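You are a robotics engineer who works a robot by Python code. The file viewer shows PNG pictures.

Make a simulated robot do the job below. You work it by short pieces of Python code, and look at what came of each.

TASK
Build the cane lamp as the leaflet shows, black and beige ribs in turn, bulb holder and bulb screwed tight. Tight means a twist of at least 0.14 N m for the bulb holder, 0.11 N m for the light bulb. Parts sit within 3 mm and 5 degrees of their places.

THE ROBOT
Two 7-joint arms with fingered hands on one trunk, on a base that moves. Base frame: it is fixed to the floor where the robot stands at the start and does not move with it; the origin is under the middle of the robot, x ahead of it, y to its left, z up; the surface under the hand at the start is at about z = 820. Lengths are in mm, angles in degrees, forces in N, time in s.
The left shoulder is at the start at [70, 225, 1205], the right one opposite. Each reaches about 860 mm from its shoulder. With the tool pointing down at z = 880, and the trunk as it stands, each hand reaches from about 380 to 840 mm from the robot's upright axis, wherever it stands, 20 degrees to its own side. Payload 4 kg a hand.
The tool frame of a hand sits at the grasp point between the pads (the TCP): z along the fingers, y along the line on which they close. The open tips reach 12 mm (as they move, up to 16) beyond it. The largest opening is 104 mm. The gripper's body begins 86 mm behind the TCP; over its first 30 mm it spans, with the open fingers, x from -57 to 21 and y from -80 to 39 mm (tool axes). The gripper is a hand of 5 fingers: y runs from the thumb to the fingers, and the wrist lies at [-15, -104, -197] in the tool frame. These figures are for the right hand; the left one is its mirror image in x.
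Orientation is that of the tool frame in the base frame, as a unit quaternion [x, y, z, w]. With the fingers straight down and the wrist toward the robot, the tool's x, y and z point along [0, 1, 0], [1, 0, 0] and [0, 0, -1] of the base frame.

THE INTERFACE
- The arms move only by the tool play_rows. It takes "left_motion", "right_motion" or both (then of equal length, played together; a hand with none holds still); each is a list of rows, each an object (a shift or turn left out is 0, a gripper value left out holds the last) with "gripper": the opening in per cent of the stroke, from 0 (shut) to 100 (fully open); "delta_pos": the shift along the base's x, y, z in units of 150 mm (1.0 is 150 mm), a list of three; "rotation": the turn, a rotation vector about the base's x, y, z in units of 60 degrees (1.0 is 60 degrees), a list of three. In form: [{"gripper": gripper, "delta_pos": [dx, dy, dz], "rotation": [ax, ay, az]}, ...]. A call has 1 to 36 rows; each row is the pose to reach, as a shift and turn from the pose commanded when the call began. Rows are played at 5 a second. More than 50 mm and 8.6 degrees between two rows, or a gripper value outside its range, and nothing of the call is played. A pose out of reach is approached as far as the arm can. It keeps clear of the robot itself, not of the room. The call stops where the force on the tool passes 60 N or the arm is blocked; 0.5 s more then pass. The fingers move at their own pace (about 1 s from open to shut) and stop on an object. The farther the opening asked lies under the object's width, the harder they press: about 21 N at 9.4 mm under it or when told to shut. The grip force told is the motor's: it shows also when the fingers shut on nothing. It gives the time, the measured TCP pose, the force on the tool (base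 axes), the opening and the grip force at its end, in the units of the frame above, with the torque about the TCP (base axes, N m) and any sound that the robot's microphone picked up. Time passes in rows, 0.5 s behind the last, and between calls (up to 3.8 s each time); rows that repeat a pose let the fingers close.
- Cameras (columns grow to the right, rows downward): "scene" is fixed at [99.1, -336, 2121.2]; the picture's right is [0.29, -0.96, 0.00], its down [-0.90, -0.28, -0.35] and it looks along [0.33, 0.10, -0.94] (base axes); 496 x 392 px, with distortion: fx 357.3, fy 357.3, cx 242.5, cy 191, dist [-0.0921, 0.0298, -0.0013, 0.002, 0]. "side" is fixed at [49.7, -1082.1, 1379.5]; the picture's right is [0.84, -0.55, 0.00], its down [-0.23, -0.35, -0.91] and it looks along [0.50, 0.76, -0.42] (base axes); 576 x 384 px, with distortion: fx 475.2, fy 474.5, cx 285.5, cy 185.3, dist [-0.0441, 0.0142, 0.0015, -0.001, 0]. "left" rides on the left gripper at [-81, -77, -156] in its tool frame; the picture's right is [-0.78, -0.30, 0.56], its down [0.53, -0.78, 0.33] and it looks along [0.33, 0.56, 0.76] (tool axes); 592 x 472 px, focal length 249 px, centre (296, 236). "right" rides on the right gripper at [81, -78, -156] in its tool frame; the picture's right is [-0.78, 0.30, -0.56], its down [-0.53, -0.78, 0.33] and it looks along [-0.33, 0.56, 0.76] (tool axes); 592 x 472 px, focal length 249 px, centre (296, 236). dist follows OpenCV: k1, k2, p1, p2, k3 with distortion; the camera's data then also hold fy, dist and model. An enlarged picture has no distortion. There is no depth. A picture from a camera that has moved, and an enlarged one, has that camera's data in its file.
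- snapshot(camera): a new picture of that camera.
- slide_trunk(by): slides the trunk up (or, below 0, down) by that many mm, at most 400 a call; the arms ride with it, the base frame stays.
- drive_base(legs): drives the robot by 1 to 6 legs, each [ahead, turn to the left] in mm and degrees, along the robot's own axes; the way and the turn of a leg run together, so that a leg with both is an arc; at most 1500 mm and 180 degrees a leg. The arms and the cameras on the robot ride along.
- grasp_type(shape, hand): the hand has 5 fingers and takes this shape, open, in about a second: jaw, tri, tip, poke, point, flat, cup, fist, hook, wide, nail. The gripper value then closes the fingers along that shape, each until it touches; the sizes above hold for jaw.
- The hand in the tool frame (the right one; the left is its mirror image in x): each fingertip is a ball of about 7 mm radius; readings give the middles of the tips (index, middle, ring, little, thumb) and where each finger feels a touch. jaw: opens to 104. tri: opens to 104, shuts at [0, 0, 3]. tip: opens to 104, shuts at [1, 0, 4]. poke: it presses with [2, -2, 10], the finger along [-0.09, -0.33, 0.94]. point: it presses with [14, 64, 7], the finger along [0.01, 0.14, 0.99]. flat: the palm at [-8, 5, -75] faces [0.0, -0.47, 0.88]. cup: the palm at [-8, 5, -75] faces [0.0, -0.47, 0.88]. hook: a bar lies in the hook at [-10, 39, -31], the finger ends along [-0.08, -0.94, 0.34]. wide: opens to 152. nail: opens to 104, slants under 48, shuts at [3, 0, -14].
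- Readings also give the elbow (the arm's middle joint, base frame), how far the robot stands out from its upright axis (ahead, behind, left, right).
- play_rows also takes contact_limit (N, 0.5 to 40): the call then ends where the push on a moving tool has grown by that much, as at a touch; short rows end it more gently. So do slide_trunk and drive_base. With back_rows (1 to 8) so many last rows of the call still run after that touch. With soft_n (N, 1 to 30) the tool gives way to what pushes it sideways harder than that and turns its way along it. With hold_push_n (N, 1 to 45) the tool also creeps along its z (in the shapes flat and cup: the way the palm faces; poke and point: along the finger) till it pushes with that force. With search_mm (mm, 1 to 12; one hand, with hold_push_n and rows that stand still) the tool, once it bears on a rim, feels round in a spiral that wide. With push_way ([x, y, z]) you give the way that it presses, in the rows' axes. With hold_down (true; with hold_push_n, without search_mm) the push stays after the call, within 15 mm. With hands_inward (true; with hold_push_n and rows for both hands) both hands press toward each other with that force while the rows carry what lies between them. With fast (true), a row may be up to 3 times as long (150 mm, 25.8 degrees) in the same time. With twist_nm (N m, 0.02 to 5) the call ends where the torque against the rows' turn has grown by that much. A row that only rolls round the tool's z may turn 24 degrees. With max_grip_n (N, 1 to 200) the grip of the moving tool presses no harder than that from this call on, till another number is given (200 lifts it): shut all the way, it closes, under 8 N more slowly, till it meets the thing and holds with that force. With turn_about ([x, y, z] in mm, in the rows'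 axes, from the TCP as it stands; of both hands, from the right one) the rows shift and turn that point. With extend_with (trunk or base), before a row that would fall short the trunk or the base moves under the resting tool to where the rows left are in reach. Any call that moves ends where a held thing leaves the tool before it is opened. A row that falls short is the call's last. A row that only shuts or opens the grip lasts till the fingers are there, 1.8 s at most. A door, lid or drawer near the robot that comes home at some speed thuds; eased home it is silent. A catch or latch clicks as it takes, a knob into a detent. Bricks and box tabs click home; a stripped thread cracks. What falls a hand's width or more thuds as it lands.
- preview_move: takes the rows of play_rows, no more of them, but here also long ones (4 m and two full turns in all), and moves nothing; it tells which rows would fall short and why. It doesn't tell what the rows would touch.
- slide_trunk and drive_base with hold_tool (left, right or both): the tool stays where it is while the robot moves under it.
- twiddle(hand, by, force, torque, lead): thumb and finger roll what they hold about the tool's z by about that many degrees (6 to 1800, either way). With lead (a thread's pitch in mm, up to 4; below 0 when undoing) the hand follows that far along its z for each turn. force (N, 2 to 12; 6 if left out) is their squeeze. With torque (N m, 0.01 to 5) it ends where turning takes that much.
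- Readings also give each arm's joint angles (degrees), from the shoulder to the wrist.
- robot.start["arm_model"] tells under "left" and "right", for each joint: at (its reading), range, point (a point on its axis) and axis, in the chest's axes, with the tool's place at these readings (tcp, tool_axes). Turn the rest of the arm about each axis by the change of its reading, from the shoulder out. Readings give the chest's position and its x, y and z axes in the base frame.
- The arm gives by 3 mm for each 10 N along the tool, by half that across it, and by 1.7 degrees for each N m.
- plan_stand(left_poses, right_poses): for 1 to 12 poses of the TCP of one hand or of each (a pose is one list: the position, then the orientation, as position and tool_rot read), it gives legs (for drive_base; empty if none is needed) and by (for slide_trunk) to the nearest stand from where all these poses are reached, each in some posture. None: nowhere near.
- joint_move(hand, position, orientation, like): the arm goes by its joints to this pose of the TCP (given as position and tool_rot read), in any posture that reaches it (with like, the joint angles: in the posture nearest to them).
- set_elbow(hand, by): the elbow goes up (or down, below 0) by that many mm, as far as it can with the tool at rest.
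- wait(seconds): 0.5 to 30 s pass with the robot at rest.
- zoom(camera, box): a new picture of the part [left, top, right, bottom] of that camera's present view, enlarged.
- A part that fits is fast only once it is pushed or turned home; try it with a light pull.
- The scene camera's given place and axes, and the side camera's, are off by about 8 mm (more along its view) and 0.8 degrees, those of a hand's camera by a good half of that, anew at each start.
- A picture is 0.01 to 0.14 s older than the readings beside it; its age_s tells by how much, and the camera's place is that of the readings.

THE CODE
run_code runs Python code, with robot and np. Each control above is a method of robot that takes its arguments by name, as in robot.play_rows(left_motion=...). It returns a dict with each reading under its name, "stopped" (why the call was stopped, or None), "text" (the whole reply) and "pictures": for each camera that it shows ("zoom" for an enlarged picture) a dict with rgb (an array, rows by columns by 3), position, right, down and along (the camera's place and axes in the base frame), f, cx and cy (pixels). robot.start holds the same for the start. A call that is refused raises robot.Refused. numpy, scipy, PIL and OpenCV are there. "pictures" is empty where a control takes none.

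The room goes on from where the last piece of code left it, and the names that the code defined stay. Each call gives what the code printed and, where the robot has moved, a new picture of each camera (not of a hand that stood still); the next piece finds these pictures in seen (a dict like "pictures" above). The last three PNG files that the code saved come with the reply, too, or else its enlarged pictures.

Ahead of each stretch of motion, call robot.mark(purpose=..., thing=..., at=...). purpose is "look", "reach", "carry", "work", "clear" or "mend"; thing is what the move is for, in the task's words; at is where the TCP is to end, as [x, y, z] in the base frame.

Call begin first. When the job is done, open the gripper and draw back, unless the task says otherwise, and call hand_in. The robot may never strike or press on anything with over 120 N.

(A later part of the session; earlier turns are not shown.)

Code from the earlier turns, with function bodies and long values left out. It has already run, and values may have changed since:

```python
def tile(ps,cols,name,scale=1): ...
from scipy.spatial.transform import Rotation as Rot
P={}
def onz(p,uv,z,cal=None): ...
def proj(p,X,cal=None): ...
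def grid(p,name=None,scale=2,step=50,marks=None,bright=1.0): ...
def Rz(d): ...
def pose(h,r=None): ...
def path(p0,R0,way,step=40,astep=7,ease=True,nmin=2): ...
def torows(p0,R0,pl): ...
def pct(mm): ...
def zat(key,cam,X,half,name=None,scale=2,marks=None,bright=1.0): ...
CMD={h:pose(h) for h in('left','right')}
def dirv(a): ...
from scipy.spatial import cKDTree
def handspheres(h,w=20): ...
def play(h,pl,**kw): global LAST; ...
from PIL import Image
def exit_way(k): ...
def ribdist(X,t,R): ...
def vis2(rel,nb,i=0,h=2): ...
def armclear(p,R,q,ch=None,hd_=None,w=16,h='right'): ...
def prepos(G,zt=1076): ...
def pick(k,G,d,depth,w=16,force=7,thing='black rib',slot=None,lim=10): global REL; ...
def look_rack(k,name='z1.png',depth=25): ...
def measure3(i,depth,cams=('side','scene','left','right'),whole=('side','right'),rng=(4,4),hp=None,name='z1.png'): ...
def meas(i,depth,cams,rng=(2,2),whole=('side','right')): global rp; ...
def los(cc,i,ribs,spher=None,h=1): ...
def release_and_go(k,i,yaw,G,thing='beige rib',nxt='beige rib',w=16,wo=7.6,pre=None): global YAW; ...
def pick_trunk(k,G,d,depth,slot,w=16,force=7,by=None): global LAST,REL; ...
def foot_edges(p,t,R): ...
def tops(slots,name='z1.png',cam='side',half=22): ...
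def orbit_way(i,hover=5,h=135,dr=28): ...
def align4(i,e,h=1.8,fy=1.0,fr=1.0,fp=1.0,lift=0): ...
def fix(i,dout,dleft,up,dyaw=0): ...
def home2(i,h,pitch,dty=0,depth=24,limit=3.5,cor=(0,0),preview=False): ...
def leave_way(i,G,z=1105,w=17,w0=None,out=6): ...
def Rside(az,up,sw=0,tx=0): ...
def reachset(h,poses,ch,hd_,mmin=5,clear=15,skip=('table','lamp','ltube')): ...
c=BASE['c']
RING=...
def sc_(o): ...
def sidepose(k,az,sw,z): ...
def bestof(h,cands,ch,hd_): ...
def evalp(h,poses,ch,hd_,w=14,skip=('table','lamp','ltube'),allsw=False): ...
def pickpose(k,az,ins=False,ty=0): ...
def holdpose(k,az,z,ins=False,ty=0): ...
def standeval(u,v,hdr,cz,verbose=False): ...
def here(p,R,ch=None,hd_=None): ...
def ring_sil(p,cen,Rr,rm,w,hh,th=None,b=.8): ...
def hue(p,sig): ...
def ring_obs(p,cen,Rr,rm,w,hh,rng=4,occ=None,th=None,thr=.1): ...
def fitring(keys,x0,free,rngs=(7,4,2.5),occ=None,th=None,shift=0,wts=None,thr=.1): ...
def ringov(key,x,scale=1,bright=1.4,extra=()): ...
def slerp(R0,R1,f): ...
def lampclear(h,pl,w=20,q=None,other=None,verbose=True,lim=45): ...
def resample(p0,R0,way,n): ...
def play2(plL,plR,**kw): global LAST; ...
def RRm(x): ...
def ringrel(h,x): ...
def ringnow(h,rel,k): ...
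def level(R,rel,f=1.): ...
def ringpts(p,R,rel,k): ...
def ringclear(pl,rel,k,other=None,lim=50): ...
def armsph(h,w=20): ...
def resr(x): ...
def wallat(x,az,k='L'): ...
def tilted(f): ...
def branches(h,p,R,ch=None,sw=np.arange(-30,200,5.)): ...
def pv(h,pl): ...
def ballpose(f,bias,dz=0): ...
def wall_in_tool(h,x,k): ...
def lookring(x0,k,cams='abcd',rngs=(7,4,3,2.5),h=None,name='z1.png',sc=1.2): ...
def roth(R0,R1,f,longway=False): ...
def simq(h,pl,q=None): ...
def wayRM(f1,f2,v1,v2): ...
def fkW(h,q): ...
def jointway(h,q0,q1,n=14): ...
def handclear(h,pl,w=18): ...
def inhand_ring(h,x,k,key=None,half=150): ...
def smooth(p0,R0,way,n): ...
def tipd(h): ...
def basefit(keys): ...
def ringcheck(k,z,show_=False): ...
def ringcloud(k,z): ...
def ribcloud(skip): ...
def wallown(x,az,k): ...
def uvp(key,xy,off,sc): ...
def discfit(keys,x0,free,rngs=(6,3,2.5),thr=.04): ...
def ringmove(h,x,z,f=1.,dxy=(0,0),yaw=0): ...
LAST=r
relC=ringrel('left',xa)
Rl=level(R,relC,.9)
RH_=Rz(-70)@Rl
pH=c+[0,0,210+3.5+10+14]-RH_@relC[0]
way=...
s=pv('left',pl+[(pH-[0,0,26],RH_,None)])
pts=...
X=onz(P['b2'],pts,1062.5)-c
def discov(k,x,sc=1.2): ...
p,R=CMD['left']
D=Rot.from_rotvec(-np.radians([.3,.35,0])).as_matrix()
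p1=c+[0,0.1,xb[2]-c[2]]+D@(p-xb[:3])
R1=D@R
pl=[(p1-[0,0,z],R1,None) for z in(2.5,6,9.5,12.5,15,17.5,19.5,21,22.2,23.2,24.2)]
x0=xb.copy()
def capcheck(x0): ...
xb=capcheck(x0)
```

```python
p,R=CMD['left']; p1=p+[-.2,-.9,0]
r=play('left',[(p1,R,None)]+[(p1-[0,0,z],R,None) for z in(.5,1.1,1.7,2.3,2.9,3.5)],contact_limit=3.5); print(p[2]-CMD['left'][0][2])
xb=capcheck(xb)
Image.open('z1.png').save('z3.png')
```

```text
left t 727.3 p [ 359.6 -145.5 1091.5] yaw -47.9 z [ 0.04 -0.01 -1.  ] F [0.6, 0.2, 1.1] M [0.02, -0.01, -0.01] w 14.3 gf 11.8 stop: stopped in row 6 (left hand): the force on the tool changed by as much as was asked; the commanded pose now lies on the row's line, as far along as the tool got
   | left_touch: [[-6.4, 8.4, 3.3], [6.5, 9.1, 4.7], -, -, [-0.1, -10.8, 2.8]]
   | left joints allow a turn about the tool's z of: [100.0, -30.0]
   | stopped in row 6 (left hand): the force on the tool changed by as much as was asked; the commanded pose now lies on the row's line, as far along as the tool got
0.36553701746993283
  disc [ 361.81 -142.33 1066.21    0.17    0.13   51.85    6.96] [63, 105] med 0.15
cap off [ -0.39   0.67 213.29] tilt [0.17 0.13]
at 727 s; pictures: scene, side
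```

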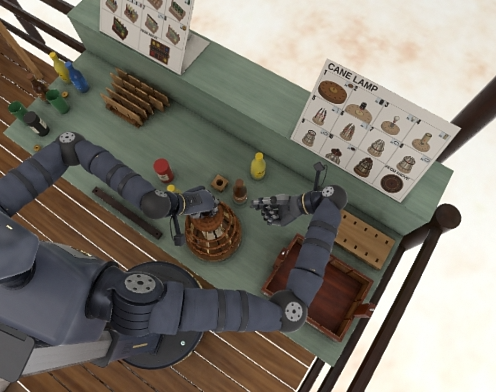

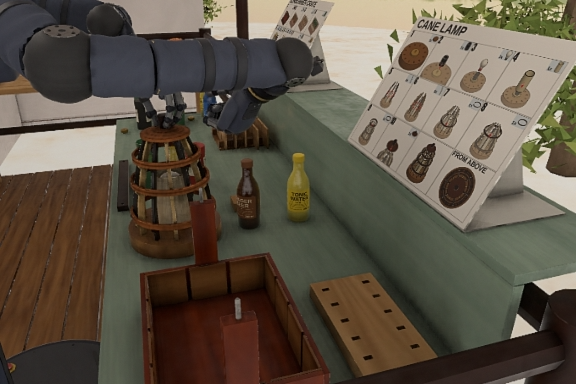

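```python
p,R=CMD['left']; wayL=[(p+[0,0,38],R,None),(np.array([350,-60,1185.]),R,None),(np.array([340,90,1200.]),Rz(15)@R,pct(70))]
plL=path(p,R,wayL[:1],10,8,ease=False); plL+=path(*plL[-1][:2],wayL[1:],35,8)
pr,Rr_=CMD['right']; plR=resample(pr,Rr_,[(pr+[-15,-60,35],Rr_,pct(60))],8); n=len(plL)
lampclear('left',plL,42); lampclear('right',plR,60)
s=robot.preview_move(left_motion=torows(*CMD['left'],plL),right_motion=torows(*CMD['right'],plR+[plR[-1]]*(n-len(plR))))['text'].split('\n')[0]; print(s)
if s.startswith('every'):
    robot.mark(purpose='clear',thing='cap',at=wayL[-1][0].tolist())
    r=play('left',[(p+[0,0,.3],R,pct(42))]*2); print(r['left_fingertips'])
    r=play2(plL,plR)
    xb=capcheck(xb); xL=ringcheck('L',37.6); xM=ringcheck('M',112.6); xS=ringcheck('S',167)
    zat('b2','scene',c+[0,0,40],42,None); zat('c2','side',c+[0,0,30],62,None); basefit(['b2','c2'])
    ims=[zat('f1','side',c+[0,0,105],105,None,1.7,bright=1.5),zat('f2','scene',c+[0,0,110],44,None,1.6,bright=1.4),zat('f3','left',c+[0,0,120],95,None,1.4,bright=1.4),zat('f4','right',c+[0,0,120],110,None,1.4,bright=1.4)]
    tile(ims,2,'z1.png')
```

```text
left ik 15 [109.  24. -98. 140.  62. -77.  92.] [((24.4, 'ttip', 0), 'ribs')]
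   right ik 0 [  74.   76.  -83.   64.  138. -109.   66.] []
every row is in reach
left t 729.2 p [ 359.7 -145.2 1091.3] yaw -47.9 z [ 0.04 -0.01 -1.  ] F [0.3, 1.4, -0.1] M [0.04, 0.02, 0.04] w 41.8 gf 0.0 stop: None
   | left joints allow a turn about the tool's z of: [100.0, -30.0]
[[-8.9, 28.1, 4.1], [7.9, 28.1, 4.0], [24.2, -7.6, -56.2], [37.4, -8.3, -62.6], [-0.6, -29.1, 3.3]]
left t 732.3 p [ 340.3   90.4 1199.5] yaw -32.9 z [ 0.05  0.01 -1.  ] F [-0.4, -0.5, 0.1] M [0.02, 0.0, 0.01] w 69.8 gf 0.0 stop: None
   | left joints allow a turn about the tool's z of: [250.0, -100.0]
   | right joints allow a turn about the tool's z of: [0.0, -60.0]
   q [87.0, 23.8, -80.4, 142.2, 55.4, -95.3, 81.9] elbow [385.2, 433.4, 1350.1]
right t 732.3 p [ 393.1 -339.1 1190.3] yaw 156.1 z [-0.27  0.96  0.04] F [0.2, 0.0, 0.1] M [-0.04, -0.01, 0.03] w 57.9 gf 0.0 stop: None
   | left joints allow a turn about the tool's z of: [250.0, -100.0]
   | right joints allow a turn about the tool's z of: [0.0, -60.0]
   q [46.2, 72.7, -43.0, 64.3, 127.4, -115.3, 72.2] elbow [143.5, -436.5, 1300.6]
  disc [ 362.15 -141.78 1066.03    0.22    0.03   51.85    6.96] [81, 108] med 0.21
cap off [ -0.05   1.22 213.11] tilt [0.22 0.03]
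  ring [ 363.22 -143.78  890.25   -0.19    0.18   91.05    6.3    12.  ] n [26, 101] med 0.44 
L off [ 1.02 -0.78 37.34] tilt [-0.19  0.18]
  ring [ 362.11 -144.11  965.2    -0.09   -0.08   82.2     6.3    12.  ] n [74, 149] med 0.24 
M off [ -0.09  -1.11 112.29] tilt [-0.09 -0.08]
  ring [ 359.93 -143.29 1019.57    0.21    0.17   69.1     6.3    12.  ] n [114, 126] med 0.19 
S off [ -2.27  -0.29 166.66] tilt [0.21 0.17]
b2 base centre [-0.03 -0.12] radius 104.0 71 med 0.11
c2 base centre [0.17 0.38] radius 104.0 42 med 0.09
at 732 s; pictures: scene, right, left, side, z1.png
```

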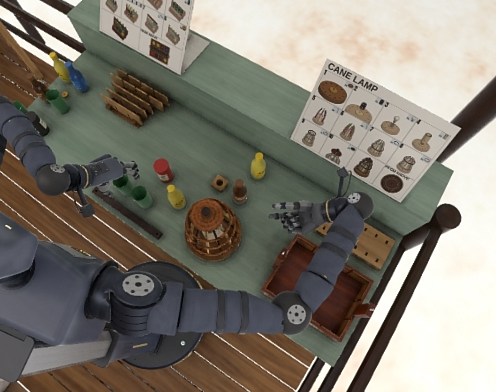

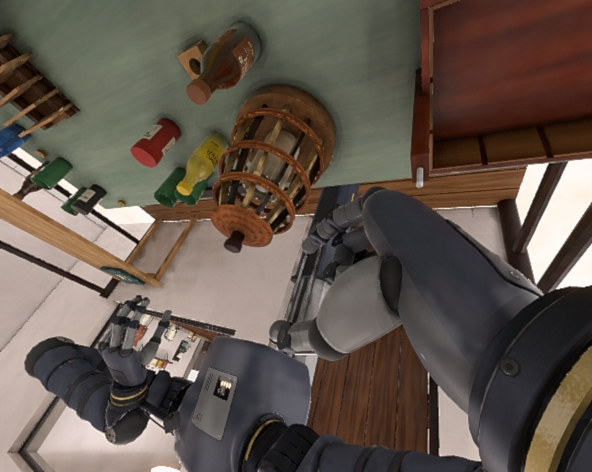

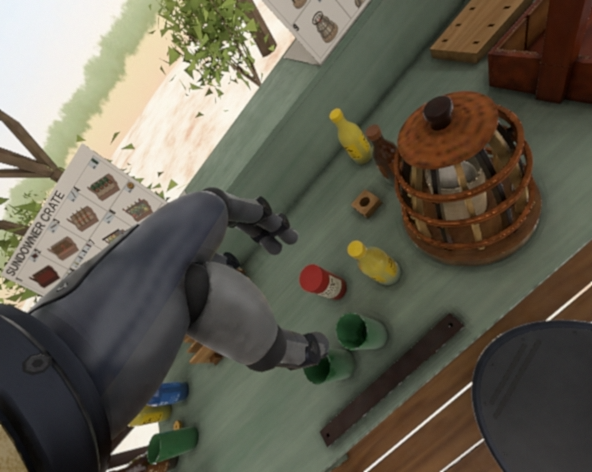

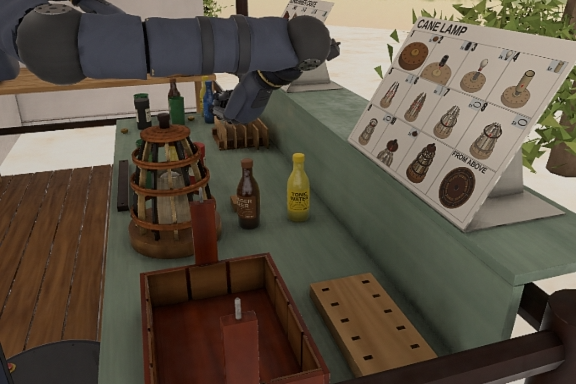

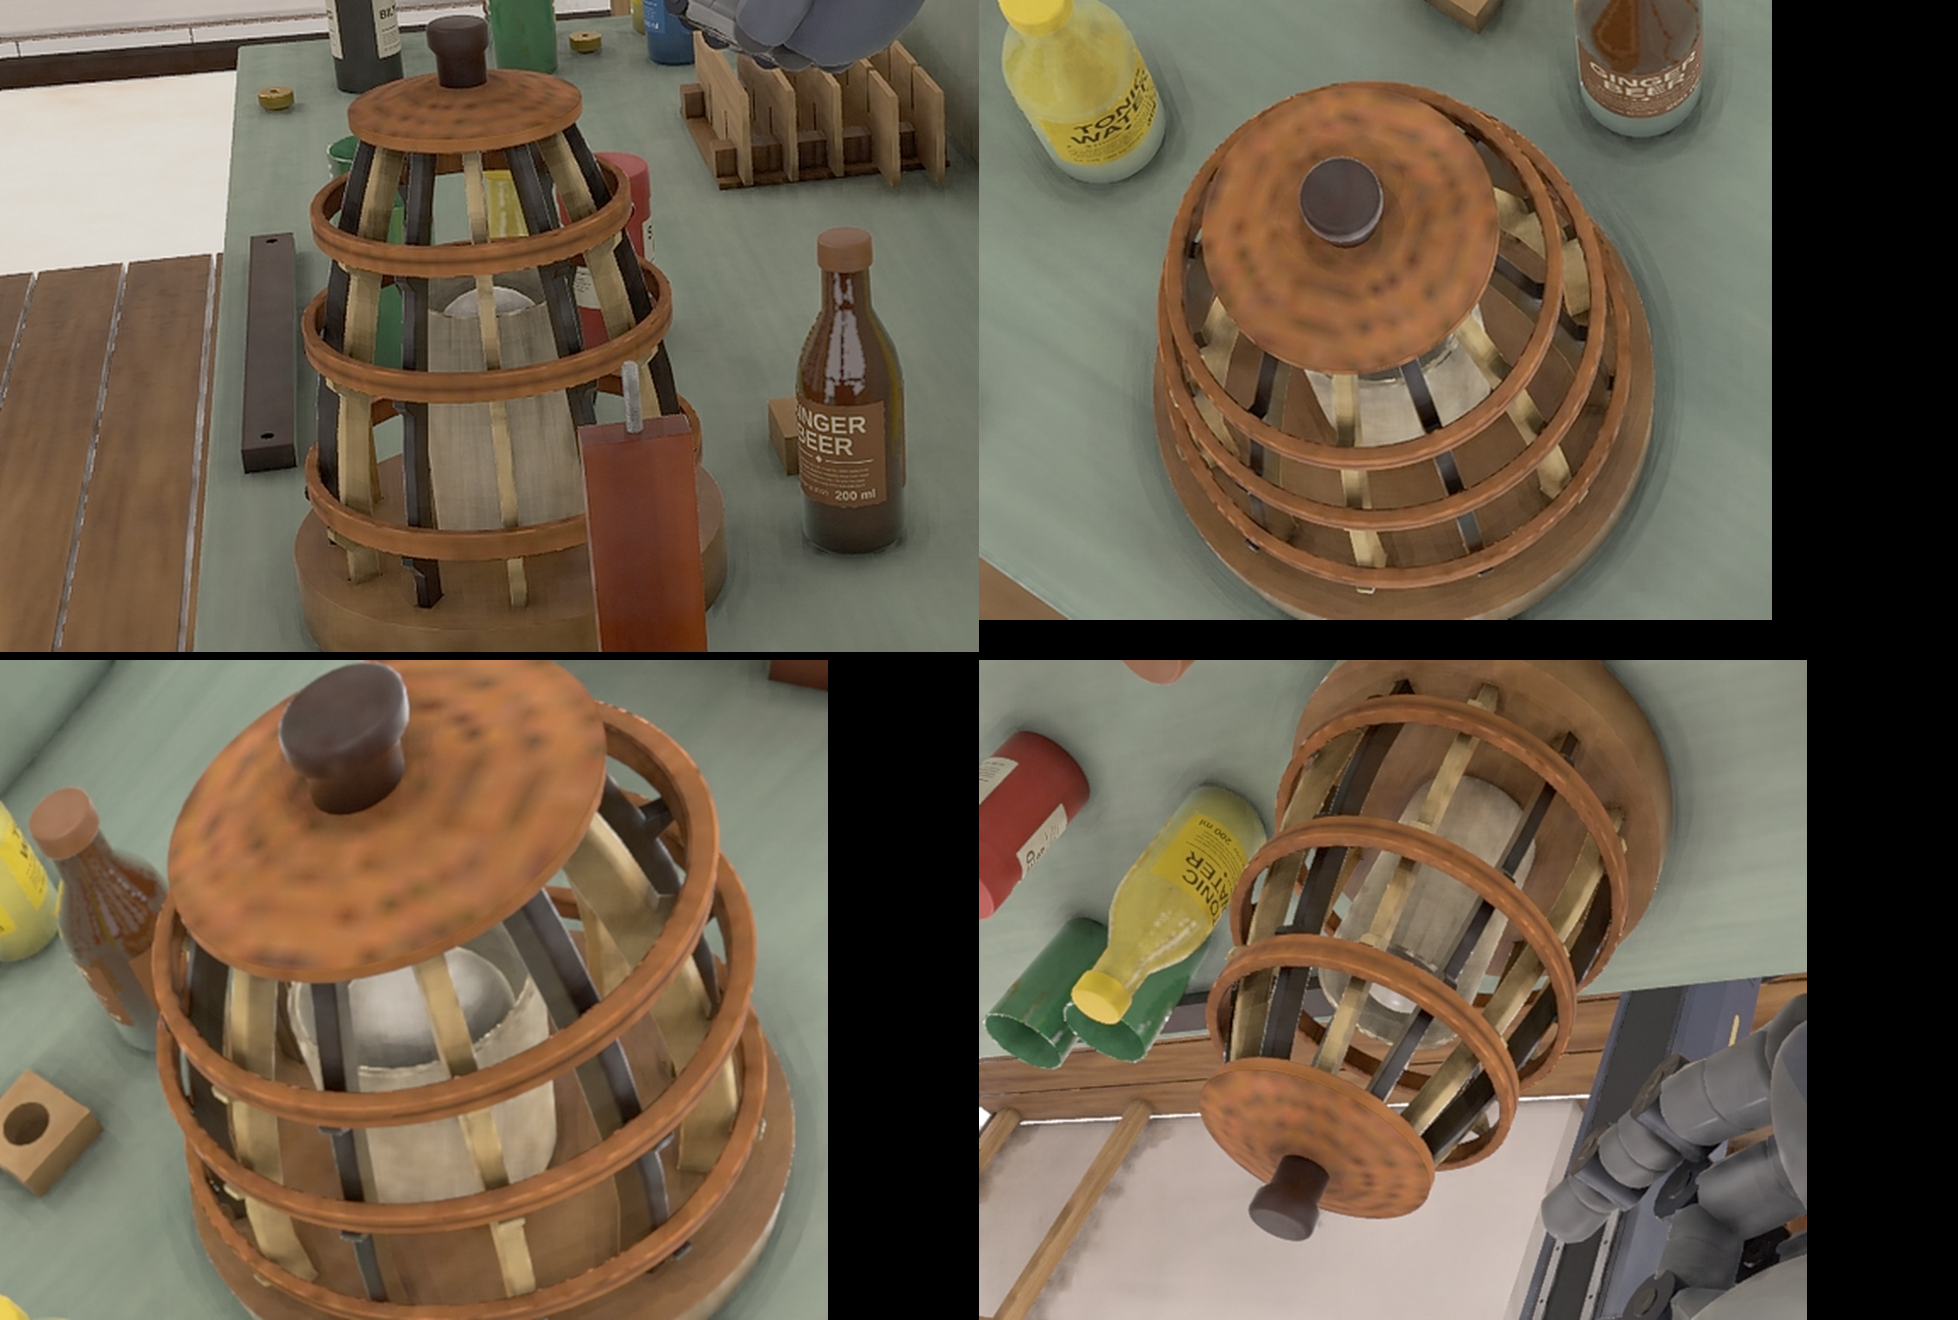

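```python
zat('s1','scene',c+[0,0,167],30,None); zat('s2','side',c+[0,0,172],44,None); zat('s3','left',c+[0,0,167],80,None); zat('s4','right',c+[0,0,167],62,None)
x0=np.r_[c+[-2,0,167],0,0,69.1,6.3,12]
for ks in(['s1'],['s2'],['s3'],['s4']):
    xx=fitring(ks,x0,[0,1],rngs=(3,2.5),thr=.04); print(ks,(xx[:3]-c).round(2))
xS=fitring(['s1','s2'],x0,[0,1,2,3,4],rngs=(3,2.5),thr=.04); print((xS[:3]-c).round(2))
tile([ringov('s1',xS,1.7),ringov('s2',xS,1.5)],2,'z1.png')
tile([grid(P['s1'],None,1.7,bright=1.5),grid(P['s2'],None,1.5,bright=1.6),grid(P['s3'],None,1.45,bright=1.5),grid(P['s4'],None,1.45,bright=1.5)],2,'z2.png')
```

```text
ring [ 359.75 -143.13 1019.91    0.      0.     69.1     6.3    12.  ] n [124] med 0.11 
['s1'] [ -2.45  -0.13 167.  ]
  ring [ 359.84 -143.86 1019.91    0.      0.     69.1     6.3    12.  ] n [131] med 0.39 
['s2'] [ -2.36  -0.86 167.  ]
  ring [ 359.58 -144.94 1019.91    0.      0.     69.1     6.3    12.  ] n [113] med 0.33 
['s3'] [ -2.62  -1.94 167.  ]
  ring [ 358.63 -143.7  1019.91    0.      0.     69.1     6.3    12.  ] n [139] med 0.32 
['s4'] [ -3.57  -0.7  167.  ]
  ring [ 359.93 -143.11 1019.53    0.21    0.15   69.1     6.3    12.  ] n [124, 132] med 0.19 
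[ -2.27  -0.11 166.62]
at 732 s; pictures: z1.png, z2.png
```

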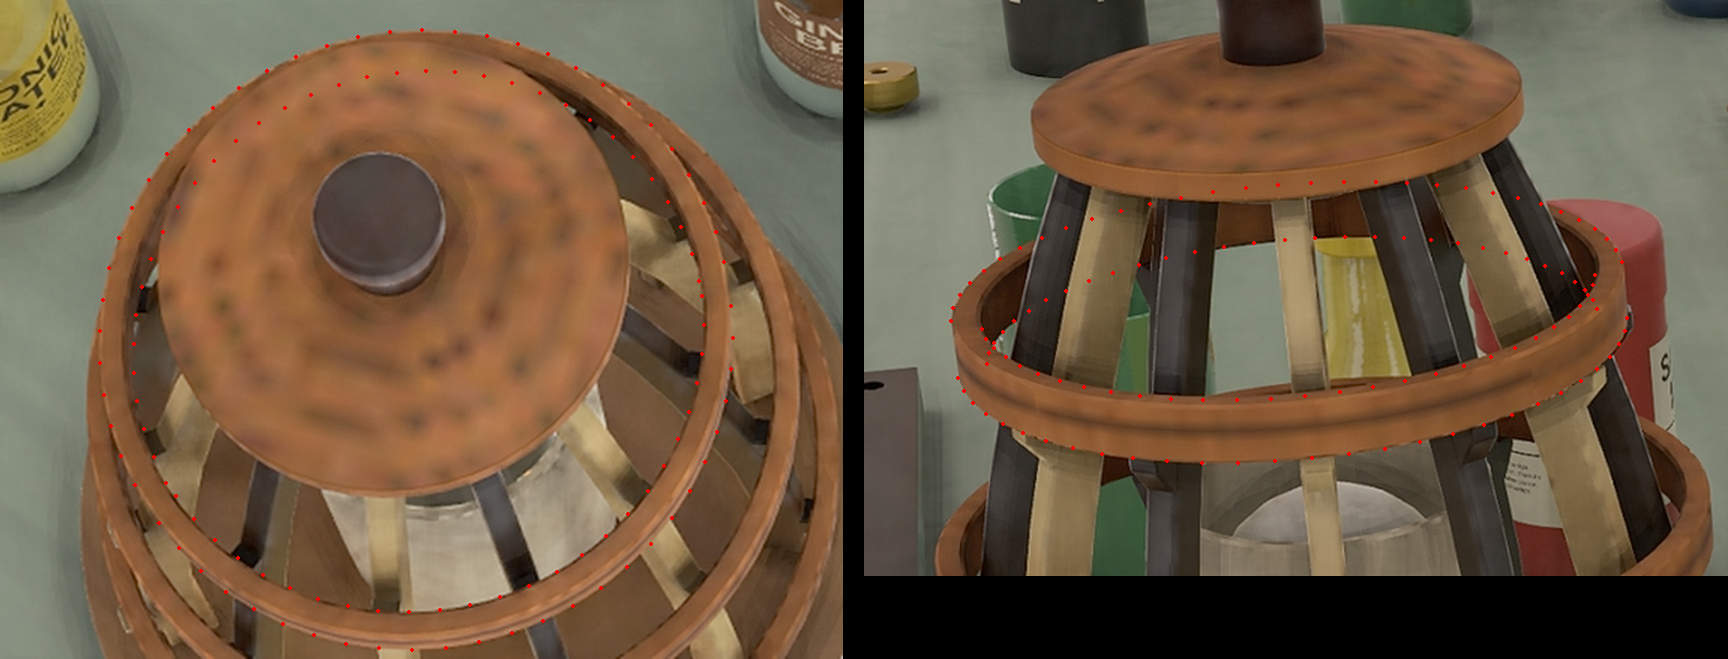

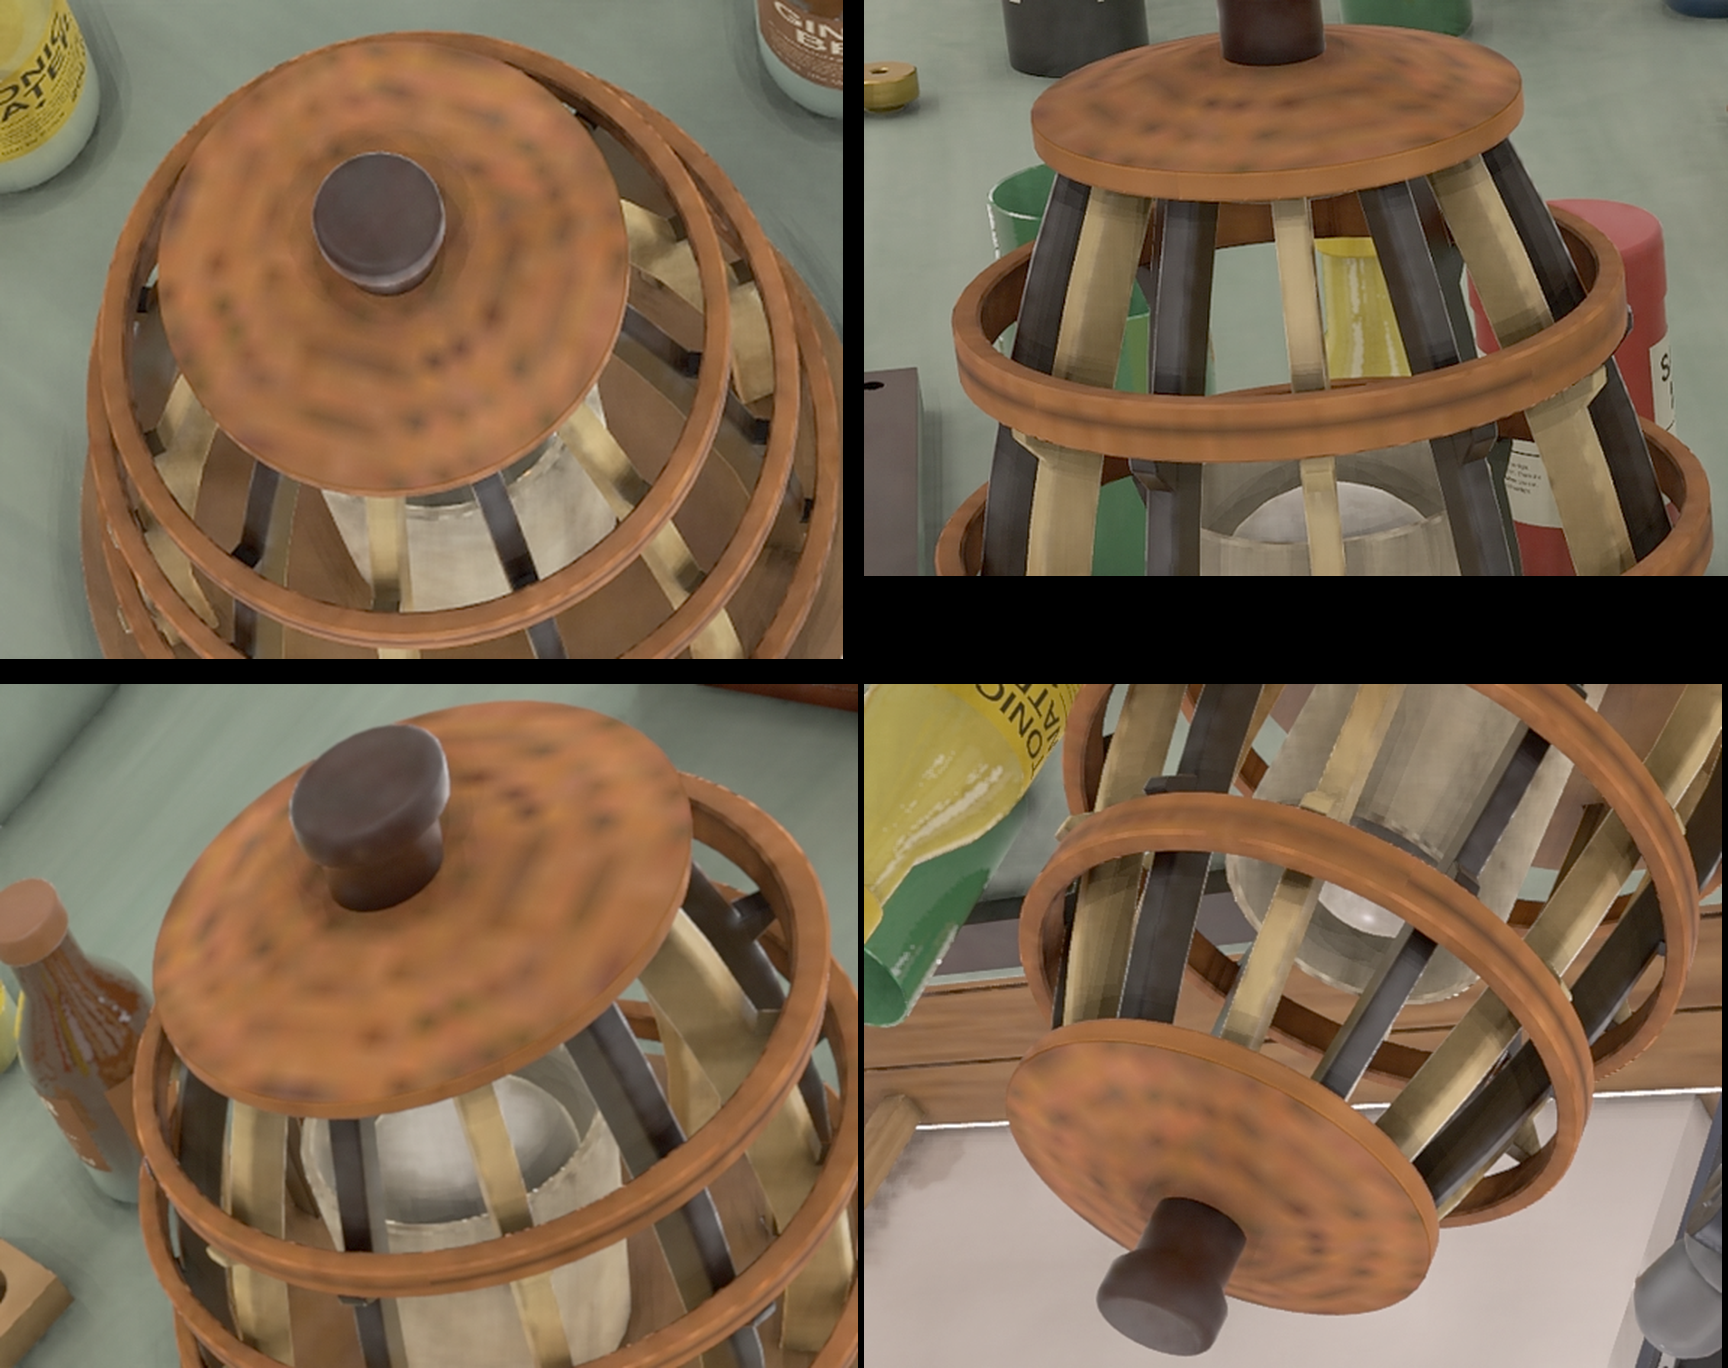

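```python
print(ringcheck('S',167,True))
```

```text
  ring [ 359.91 -143.27 1019.56    0.22    0.17   69.1     6.3    12.  ] n [112, 126] med 0.19 
S off [ -2.29  -0.27 166.65] tilt [0.22 0.17]
[ 359.91 -143.27 1019.56    0.22    0.17   69.1     6.3    12.  ]
at 732 s; pictures: z1.png
```

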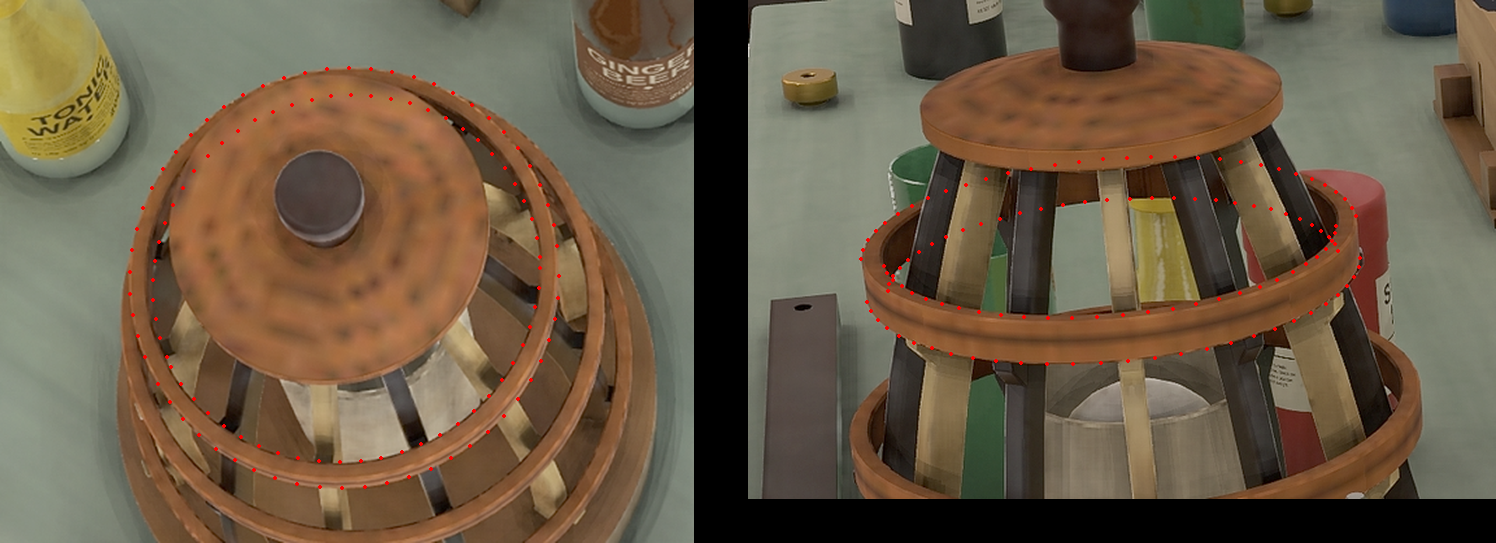

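```python
print(LAST['text'])
print(CMD['right'])
print(tipd('right'))
```

```text
time: 732.3
left_position: [340.3, 90.4, 1199.5]
left_tool_rot: [0.878, 0.478, 0.024, 0.009]
left_wrist_force: [-0.4, -0.5, 0.1]
left_moment: [0.02, 0.0, 0.01]
left_grip_width: 69.8
left_grasp_force: 0.0
left_shape: tri
left_fingertips: [[-8.6, 41.9, 3.8], [9.3, 42.8, 4.1], [24.2, -7.6, -56.2], [36.0, -8.3, -62.9], [0.3, -43.7, 3.2]]
left_joint angles: [87.0, 23.8, -80.4, 142.2, 55.4, -95.3, 81.9]
left_elbow: [385.2, 433.4, 1350.1]
right_position: [393.1, -339.1, 1190.3]
right_tool_rot: [-0.69, -0.079, 0.113, 0.711]
right_wrist_force: [0.2, 0.0, 0.1]
right_moment: [-0.04, -0.01, 0.03]
right_grip_width: 57.9
right_grasp_force: 0.0
right_shape: tip
right_fingertips: [[0.2, 37.3, 3.9], [-8.3, -4.2, -48.3], [-25.9, -7.3, -55.9], [-36.2, -8.7, -61.8], [-0.7, -37.2, 3.3]]
right_joint angles: [46.2, 72.7, -43.0, 64.3, 127.4, -115.3, 72.2]
right_elbow: [143.5, -436.5, 1300.6]
left joints allow a turn about the tool's z of: [250.0, -100.0]
right joints allow a turn about the tool's z of: [0.0, -60.0]
trunk travel left (down, up): [-857.0, 83.0]
robot x, y, heading: [-3.1, 104.9, -1.6]
stands out: [508.0, 270.0, 411.0, 683.0]
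chest position: [-1.9, 103.7, 1364.8]
chest axes: [[0.9996, -0.0273, 0.0], [0.0273, 0.9996, 0.0002], [0.0, -0.0002, 1.0]]
(array([ 394.78, -338.34, 1189.8 ]), array([[ 0.96, -0.05, -0.27],
       [ 0.27,  0.02,  0.96],
       [-0.04, -1.  ,  0.04]]))
  tips [ 0.2 37.3  3.9] [ -0.7 -37.2   3.3] apart 74.5
None
at 732 s; pictures: none, as the robot has not moved
```

```python
def Rht(psi,tau):
    d=dirv(psi); t=np.radians(tau); z=np.sin(t)*d-np.cos(t)*np.array([0,0,1.]); y=np.cos(t)*d+np.sin(t)*np.array([0,0,1.]); return np.c_[np.cross(y,z),y,z]
xs=np.array([359.91,-143.27,1019.56])
tipM=np.array([9.3,42.8,4.1]); tipI=np.array([-8.6,41.9,3.8])
def pushpose(psi,tau,gap,az=186):
    R=Rht(psi,tau); T=xs+(72.25+7+gap)*dirv(az); return T-R@tipM,R
capc=np.array([[c[0]+r*np.cos(a),c[1]+r*np.sin(a),z] for a in np.linspace(0,2*np.pi,90) for r,z in((52,1062.6),(52,1069.6),(14,1100),(14,1085))])
tree=cKDTree(ribcloud(()))
for psi in(-15,-30,-45):
  for tau in(20,30,40,50):
    p,R=pushpose(psi,tau,-2.3)
    X,r_,n=handspheres('left',70); out=[]
    for dx in(-9,9):
        Y=X.copy(); Y[[0,2,3,4,5],0]+=dx; Y=Y@R.T+p
        dc=cKDTree(capc).query(Y)[0]-r_; dr=tree.query(Y)[0]-3-r_; dr[0]=99 if dx>0 else dr[0]
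        out.append((n[dc.argmin()],round(dc.min(),1),n[dr.argmin()],round(dr.min(),1)))
    pl=smooth(*CMD['left'],[(p,R,None)],14); Q,em=simq('left',pl)
    print(psi,tau,p.round(),out,Q[-1].round(),round(em,1))
print([j['range'] for j in robot.start['arm_model']['left']['joints']] if 'joints' in robot.start['arm_model']['left'] else robot.start['arm_model']['left'])
```

```text
-15 20 [ 241. -150. 1009.] [('ipip', np.float64(37.1), 'itip', np.float64(9.3)), ('ipip', np.float64(29.6), 'idip', np.float64(5.2))] [  1. -19. -87.  94. -54. -89.  62.] 14.9
-15 30 [ 243. -150. 1002.] [('idip', np.float64(41.2), 'itip', np.float64(9.3)), ('imid', np.float64(34.8), 'idip', np.float64(6.6))] [-10. -17. -82.  90. -73. -75.  66.] 16.0
-15 40 [ 247. -151.  995.] [('idip', np.float64(43.3), 'itip', np.float64(9.3)), ('idip', np.float64(37.3), 'idip', np.float64(8.0))] [ -9. -15. -84.  85. -84. -72.  76.] 18.3
-15 50 [ 251. -152.  989.] [('idip', np.float64(45.6), 'itip', np.float64(9.2)), ('idip', np.float64(39.7), 'idip', np.float64(9.2))] [ -7. -14. -86.  77. -94. -73.  88.] 25.4
-30 20 [ 243. -139. 1009.] [('rpip', np.float64(33.0), 'itip', np.float64(12.8)), ('ipip', np.float64(29.0), 'idip', np.float64(5.2))] [ 15. -11. -92. 104. -35. -88.  60.] 15.0
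-30 30 [ 245. -140. 1002.] [('rpip', np.float64(39.1), 'itip', np.float64(12.8)), ('imid', np.float64(34.2), 'idip', np.float64(6.5))] [  5.  -7. -89. 102. -53. -74.  61.] 16.9
-30 40 [ 248. -142.  995.] [('rpip', np.float64(44.9), 'itip', np.float64(12.8)), ('idip', np.float64(36.9), 'idip', np.float64(7.5))] [  0.  -4. -88.  97. -69. -64.  70.] 21.5
-30 50 [ 252. -144.  989.] [('idip', np.float64(47.8), 'itip', np.float64(12.7)), ('idip', np.float64(39.1), 'idip', np.float64(8.4))] [ -0.  -3. -89.  91. -84. -61.  84.] 25.9
-45 20 [ 247. -128. 1009.] [('lpip', np.float64(26.2), 'itip', np.float64(15.6)), ('lpip', np.float64(26.2), 'idip', np.float64(5.1))] [ 27.  -3. -95. 112. -20. -80.  58.] 15.4
-45 30 [ 249. -130. 1002.] [('rpip', np.float64(32.7), 'itip', np.float64(15.6)), ('ipip', np.float64(32.4), 'idip', np.float64(6.0))] [ 17.   1. -92. 110. -37. -67.  58.] 18.9
-45 40 [ 252. -133.  995.] [('rpip', np.float64(38.4), 'itip', np.float64(15.6)), ('idip', np.float64(36.2), 'idip', np.float64(6.7))] [ 12.   4. -91. 106. -54. -55.  67.] 23.8
-45 50 [ 255. -136.  989.] [('rpip', np.float64(43.8), 'itip', np.float64(15.5)), ('idip', np.float64(38.2), 'idip', np.float64(7.3))] [  8.   6. -90.  99. -74. -48.  82.] 31.0
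{'at': [83.57, 8.66, -61.03, 93.24, 45.92, -107.41, 66.06], 'range': [[-66.0, 170.0], [-23.0, 147.0], [-147.0, 147.0], [2.0, 144.0], [-164.0, 164.0], [-115.0, 115.0], [-172.0, 172.0]], 'point': [[69.8, 155.2, 0.0], [69.8, 225.2, 0.0], [167.1, 240.1, -10.9], [397.7, 257.6, -27.1], [430.3, 173.1, 18.0], [457.6, -10.7, 117.6], [490.7, -10.7, 73.7]], 'axis': [[0.0, -1.0, 0.0002], [0.1118, 0.0002, 0.9937], [-0.9824, -0.1505, 0.1106], [-0.0254, -0.4789, -0.8775], [-0.1292, 0.872, -0.4722], [-0.7298, -0.406, -0.55], [-0.6019, 0.0001, 0.7986]], 'slides': [False, False, False, False, False, False, False], 'tcp': [562.0, -25.7, -79.7], 'tool_axes': [[-0.0001, 1.0, -0.0002], [1.0, 0.0001, 0.0001], [0.0001, -0.0002, -1.0]]}
at 732 s; pictures: none, as the robot has not moved
```

```python
for psi,tau in((-30,20),(-45,15),(-45,20),(-45,30),(-60,20),(-60,30)):
    p,R=pushpose(psi,tau,4); pm,_=pushpose(psi,tau,35)
    pl=smooth(*CMD['left'],[(pm+[0,25,60],R,None),(p,R,None)],16)
    print(psi,tau,p.round(),pv('left',pl))
    lampclear('left',pl,70,other=armsph('right',58))
```

```text
-30 20 [ 236. -139. 1009.] left hand would fall short: row 5, 6, 7, 8, 9, 10, 11, 12, 13, 14, 15, 16 (row 5: the arm would meet the robot's body; short by 29.0 mm and 2.0 degrees; no clear posture reaches the last pose from here; it does with the base -100.0 mm ahead and 0.0 to the left; it does with the tool turned by [-14.0, -4.0, -4.0] degrees about the base axes; with extend_with the robot looks for a place from which the rows are in reach)
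   left ik 23 [ -7. -12. -79. 104. -49. -73.  44.] [((13.0, 'itip', 15), 'ribs')]
-45 15 [ 241. -129. 1012.] left hand would fall short: row 5, 6, 7, 8, 9, 10, 11, 12, 13, 14, 15, 16 (row 5: the arm would meet the robot's body; short by 12.0 mm and 1.0 degrees; the last pose is in reach with the trunk moved by 50.0 mm; with extend_with the robot looks for a place from which the rows are in reach)
   left ik 23 [ 24.  -5. -91. 112. -16. -83.  52.] [((14.4, 'itip', 15), 'ribs')]
-45 20 [ 241. -129. 1009.] left hand would fall short: row 5, 6, 7, 8, 9, 10, 11, 12, 13, 14, 15, 16 (row 5: the arm would meet the robot's body; short by 16.0 mm and 1.0 degrees; the last pose is in reach with the trunk moved by 50.0 mm; with extend_with the robot looks for a place from which the rows are in reach)
   left ik 26 [ 12.  -3. -85. 112. -27. -74.  44.] [((14.4, 'itip', 15), 'ribs')]
-45 30 [ 243. -131. 1002.] left hand would fall short: row 4, 5, 6, 7, 8, 9, 10, 11, 12, 13, 14, 15, 16 (row 4: joint 4 at its end (1 is at the shoulder); short by 22.0 mm and 2.0 degrees; another posture of the arm reaches the last pose; with extend_with the robot looks for a place from which the rows are in reach)
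   left ik 34 [  9.   1. -87. 110. -40. -62.  51.] [((14.4, 'itip', 15), 'ribs')]
-60 20 [ 248. -121. 1009.] left hand would fall short: row 6, 7, 8, 9, 10, 11, 12, 13, 14, 15, 16 (row 6: the arm would meet the robot's body; short by 29.0 mm and 3.0 degrees; another posture of the arm reaches the last pose; with extend_with the robot looks for a place from which the rows are in reach)
   left ik 30 [ 34.   3. -94. 115.  -7. -67.  51.] [((15.4, 'itip', 15), 'ribs')]
-60 30 [ 250. -123. 1002.] left hand would fall short: row 4, 5, 6, 7, 8, 9, 10, 11, 12, 13, 14, 15, 16 (row 4: joint 4 at its end (1 is at the shoulder); short by 32.0 mm and 4.0 degrees; another posture of the arm reaches the last pose; with extend_with the robot looks for a place from which the rows are in reach)
   left ik 40 [ 25.   8. -92. 114. -22. -54.  51.] [((15.4, 'itip', 15), 'ribs')]
at 732 s; pictures: scene, side
```

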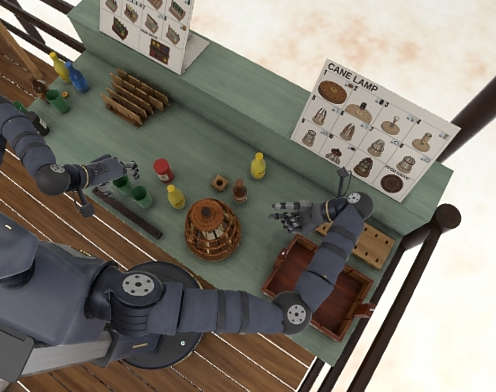

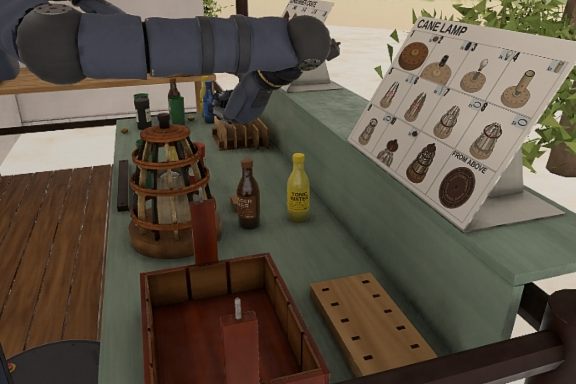

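```python
tipR=np.array([0.2,37.3,3.9])
def Rhp(psi,pit,roll):
    d=dirv(psi); t=np.radians(pit); z=np.cos(t)*d-np.sin(t)*np.array([0,0,1.]); y=-(np.sin(t)*d+np.cos(t)*np.array([0,0,1.])); return np.c_[np.cross(y,z),y,z]@Rot.from_euler('z',roll,degrees=True).as_matrix()
def pushR(R,gap,az=186,tip=tipR):
    T=xs+(72.25+7+gap)*dirv(az); return T-R@tip
capT=cKDTree(capc); res=[]
X,r_,n=handspheres('right',60)
for psi in(50,65,80,95):
  for pit in(0,20,40,60):
    for roll in(-40,-20,0,20,40):
      R=Rhp(psi,pit,roll); p=pushR(R,-2.3); Y=X@R.T+p
      dc=capT.query(Y)[0]-r_; dr=tree.query(Y)[0]-3-r_; dr[0]=99
      pl=smooth(*CMD['right'],[(p+[-15,-50,60],R,None),(p,R,None)],14); Q,em=simq('right',pl)
      dr2=dr.copy(); dr2[2]=99
      res.append((psi,pit,roll,round(dc.min(),1),n[dc.argmin()],round(dr[2],1),round(dr2.min(),1),n[dr2.argmin()],round(em,1),Q[-1].round()))
for r in res:
    if r[8]<6 and r[3]>8 and r[6]>6: print(*r)
```

```text
50 0 0 28.6 ttip 8.8 18.5 imid 0.1 [  85.  112. -141.  136.  128.  -10.   90.]
50 0 20 15.3 ttip 9.7 19.6 imid 0.1 [  80.  106. -131.  129.  146.  -25.   94.]
50 20 20 8.9 ttip 10.3 14.2 ttip 0.2 [ 26. 101. -70. 138.  97. -24. 160.]
65 0 -20 43.8 itip 5.0 12.8 imid 0.1 [  85.  110. -142.  132.  156.  -12.   36.]
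65 0 0 28.5 ttip 6.1 14.0 imid 0.1 [  75.  104. -126.  129.  143.  -24.   73.]
65 0 20 12.8 ttip 7.4 15.3 imid 0.1 [  58.   98. -106.  121.  149.  -38.   89.]
65 20 20 8.4 ttip 7.8 15.3 imid 0.1 [ 37.  97. -75. 132. 109. -39. 140.]
80 0 -20 43.8 itip 1.6 7.1 imid 0.1 [  82.  104. -134.  125.  148.  -28.   42.]
80 0 0 28.3 ttip 2.9 8.5 imid 0.1 [  57.   97. -104.  122.  145.  -37.   68.]
80 0 20 11.7 ttip 4.3 10.0 imid 0.0 [ 43.  91. -85. 114. 143. -52.  90.]
80 20 -20 43.2 idip 2.0 7.0 imid 4.4 [ 36. 103. -85. 139.  81. -18. 114.]
80 20 0 23.2 ttip 3.4 8.4 imid 0.0 [ 40.  98. -78. 135.  99. -37. 119.]
at 732 s; pictures: none, as the robot has not moved
```

```python
Rp=Rhp(68,0,0); pg=pushR(Rp,6)
plA=smooth(*CMD['right'],[(pg+[12,-105,62],slerp(CMD['right'][1],Rp,.65),None),(pg+[-8,-28,6],Rp,None),(pg,Rp,None)],15)
print(pg.round(1),pv('right',plA))
lampclear('right',plA,58,other=armsph('left',70),lim=70)
Q,em=simq('right',plA); print(Q.round())
X,r_,n=handspheres('right',60)
print([ (round((capT.query(X@R.T+p)[0]-r_).min())) for p,R,_ in plA])
print([ (round((tree.query(X@R.T+p)[0]-3-r_).min())) for p,R,_ in plA])
rows=torows(*CMD['right'],plA); print(np.round([np.linalg.norm(d) for d in np.diff([p for p,_,_ in plA],axis=0)],1))
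```

```text
[ 273.5 -155.7 1056.9] every row is in reach
   right ik 0 [  71.  104. -123.  128.  144.  -27.   70.] [((8.7, 'itip', 14), 'ribs'), ((58.1, 'itip', 14), 'ltube'), ((62.8, 'imcp', 5), 'boltL')]
[[  71.   77.  -79.   65.  137. -109.   67.]
 [  68.   79.  -77.   68.  138. -107.   68.]
 [  63.   83.  -75.   74.  140. -102.   69.]
 [  58.   89.  -75.   82.  143.  -95.   69.]
 [  55.   95.  -78.   90.  146.  -86.   68.]
 [  56.  100.  -83.   97.  148.  -78.   67.]
 [  59.  104.  -90.  104.  149.  -71.   67.]
 [  63.  107.  -97.  109.  148.  -63.   67.]
 [  67.  108. -105.  114.  147.  -56.   68.]
 [  70.  109. -112.  118.  146.  -48.   68.]
 [  72.  109. -118.  122.  145.  -40.   68.]
 [  73.  108. -123.  126.  144.  -33.   69.]
 [  73.  106. -124.  127.  144.  -29.   70.]
 [  72.  104. -123.  128.  144.  -27.   70.]
 [  71.  104. -123.  128.  144.  -27.   70.]]
[156, 151, 141, 129, 115, 102, 90, 79, 68, 60, 57, 49, 40, 36, 35]
[168, 163, 154, 141, 125, 110, 95, 79, 62, 44, 30, 22, 14, 10, 9]
[ 9.3 17.8 24.5 27.4 26.4 24.9 23.5 25.6 28.1 26.8 21.  15.6  8.5  1.7]
at 732 s; pictures: scene, side
```

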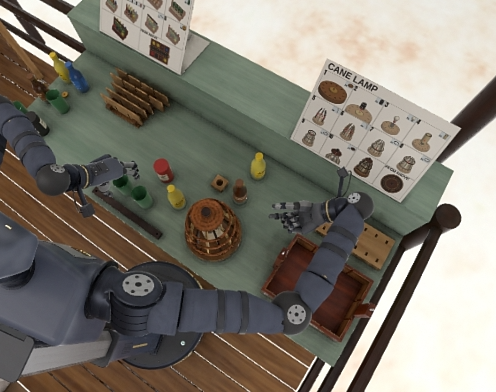

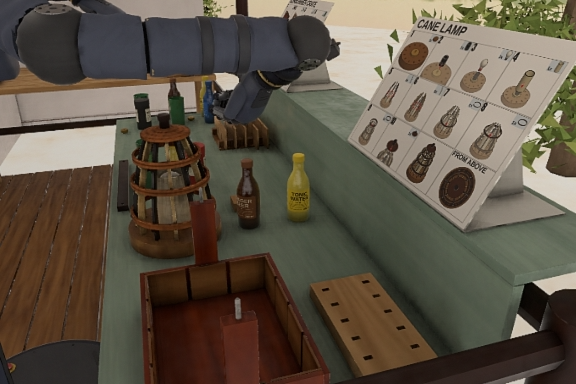

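```python
pg=pushR(Rp,7)
plA=smooth(*CMD['right'],[(pg+[4,-105,62],slerp(CMD['right'][1],Rp,.65),None),(pg+[-13,-28,6],Rp,None),(pg,Rp,None)],16)
print(pv('right',plA))
robot.mark(purpose='mend',thing='small ring',at=[float(v) for v in pg])
r=play('right',plA)
tipd('right')
p,R=pose('right'); T=p+R@np.array(LAST['right_fingertips'][0]); print('tip',T.round(1),'gap by readings',(np.linalg.norm((T-xs)[:2])-79.25).round(1))
Cn=xs+72.25*dirv(186)
tile([zat('d','right',Cn,45,None,scale=1,bright=1.3),zat('b','scene',Cn,20,None,scale=1,bright=1.3),zat('c','side',Cn,40,None,scale=1,bright=1.3)],3,'z1.png')
```

```text
every row is in reach
right t 735.9 p [ 272.  -155.8 1056.4] yaw 79.1 z [0.37 0.93 0.  ] F [0.1, -0.1, 0.1] M [0.0, 0.0, 0.0] w 58.1 gf 0.1 stop: None
   | right joints allow a turn about the tool's z of: [80.0, -30.0]
  tips [ 0.2 37.3  3.9] [ -0.7 -37.2   3.3] apart 74.5
tip [ 273.6 -152.2 1019.1] gap by readings 7.5
at 736 s; pictures: scene, right, side, z1.png
```

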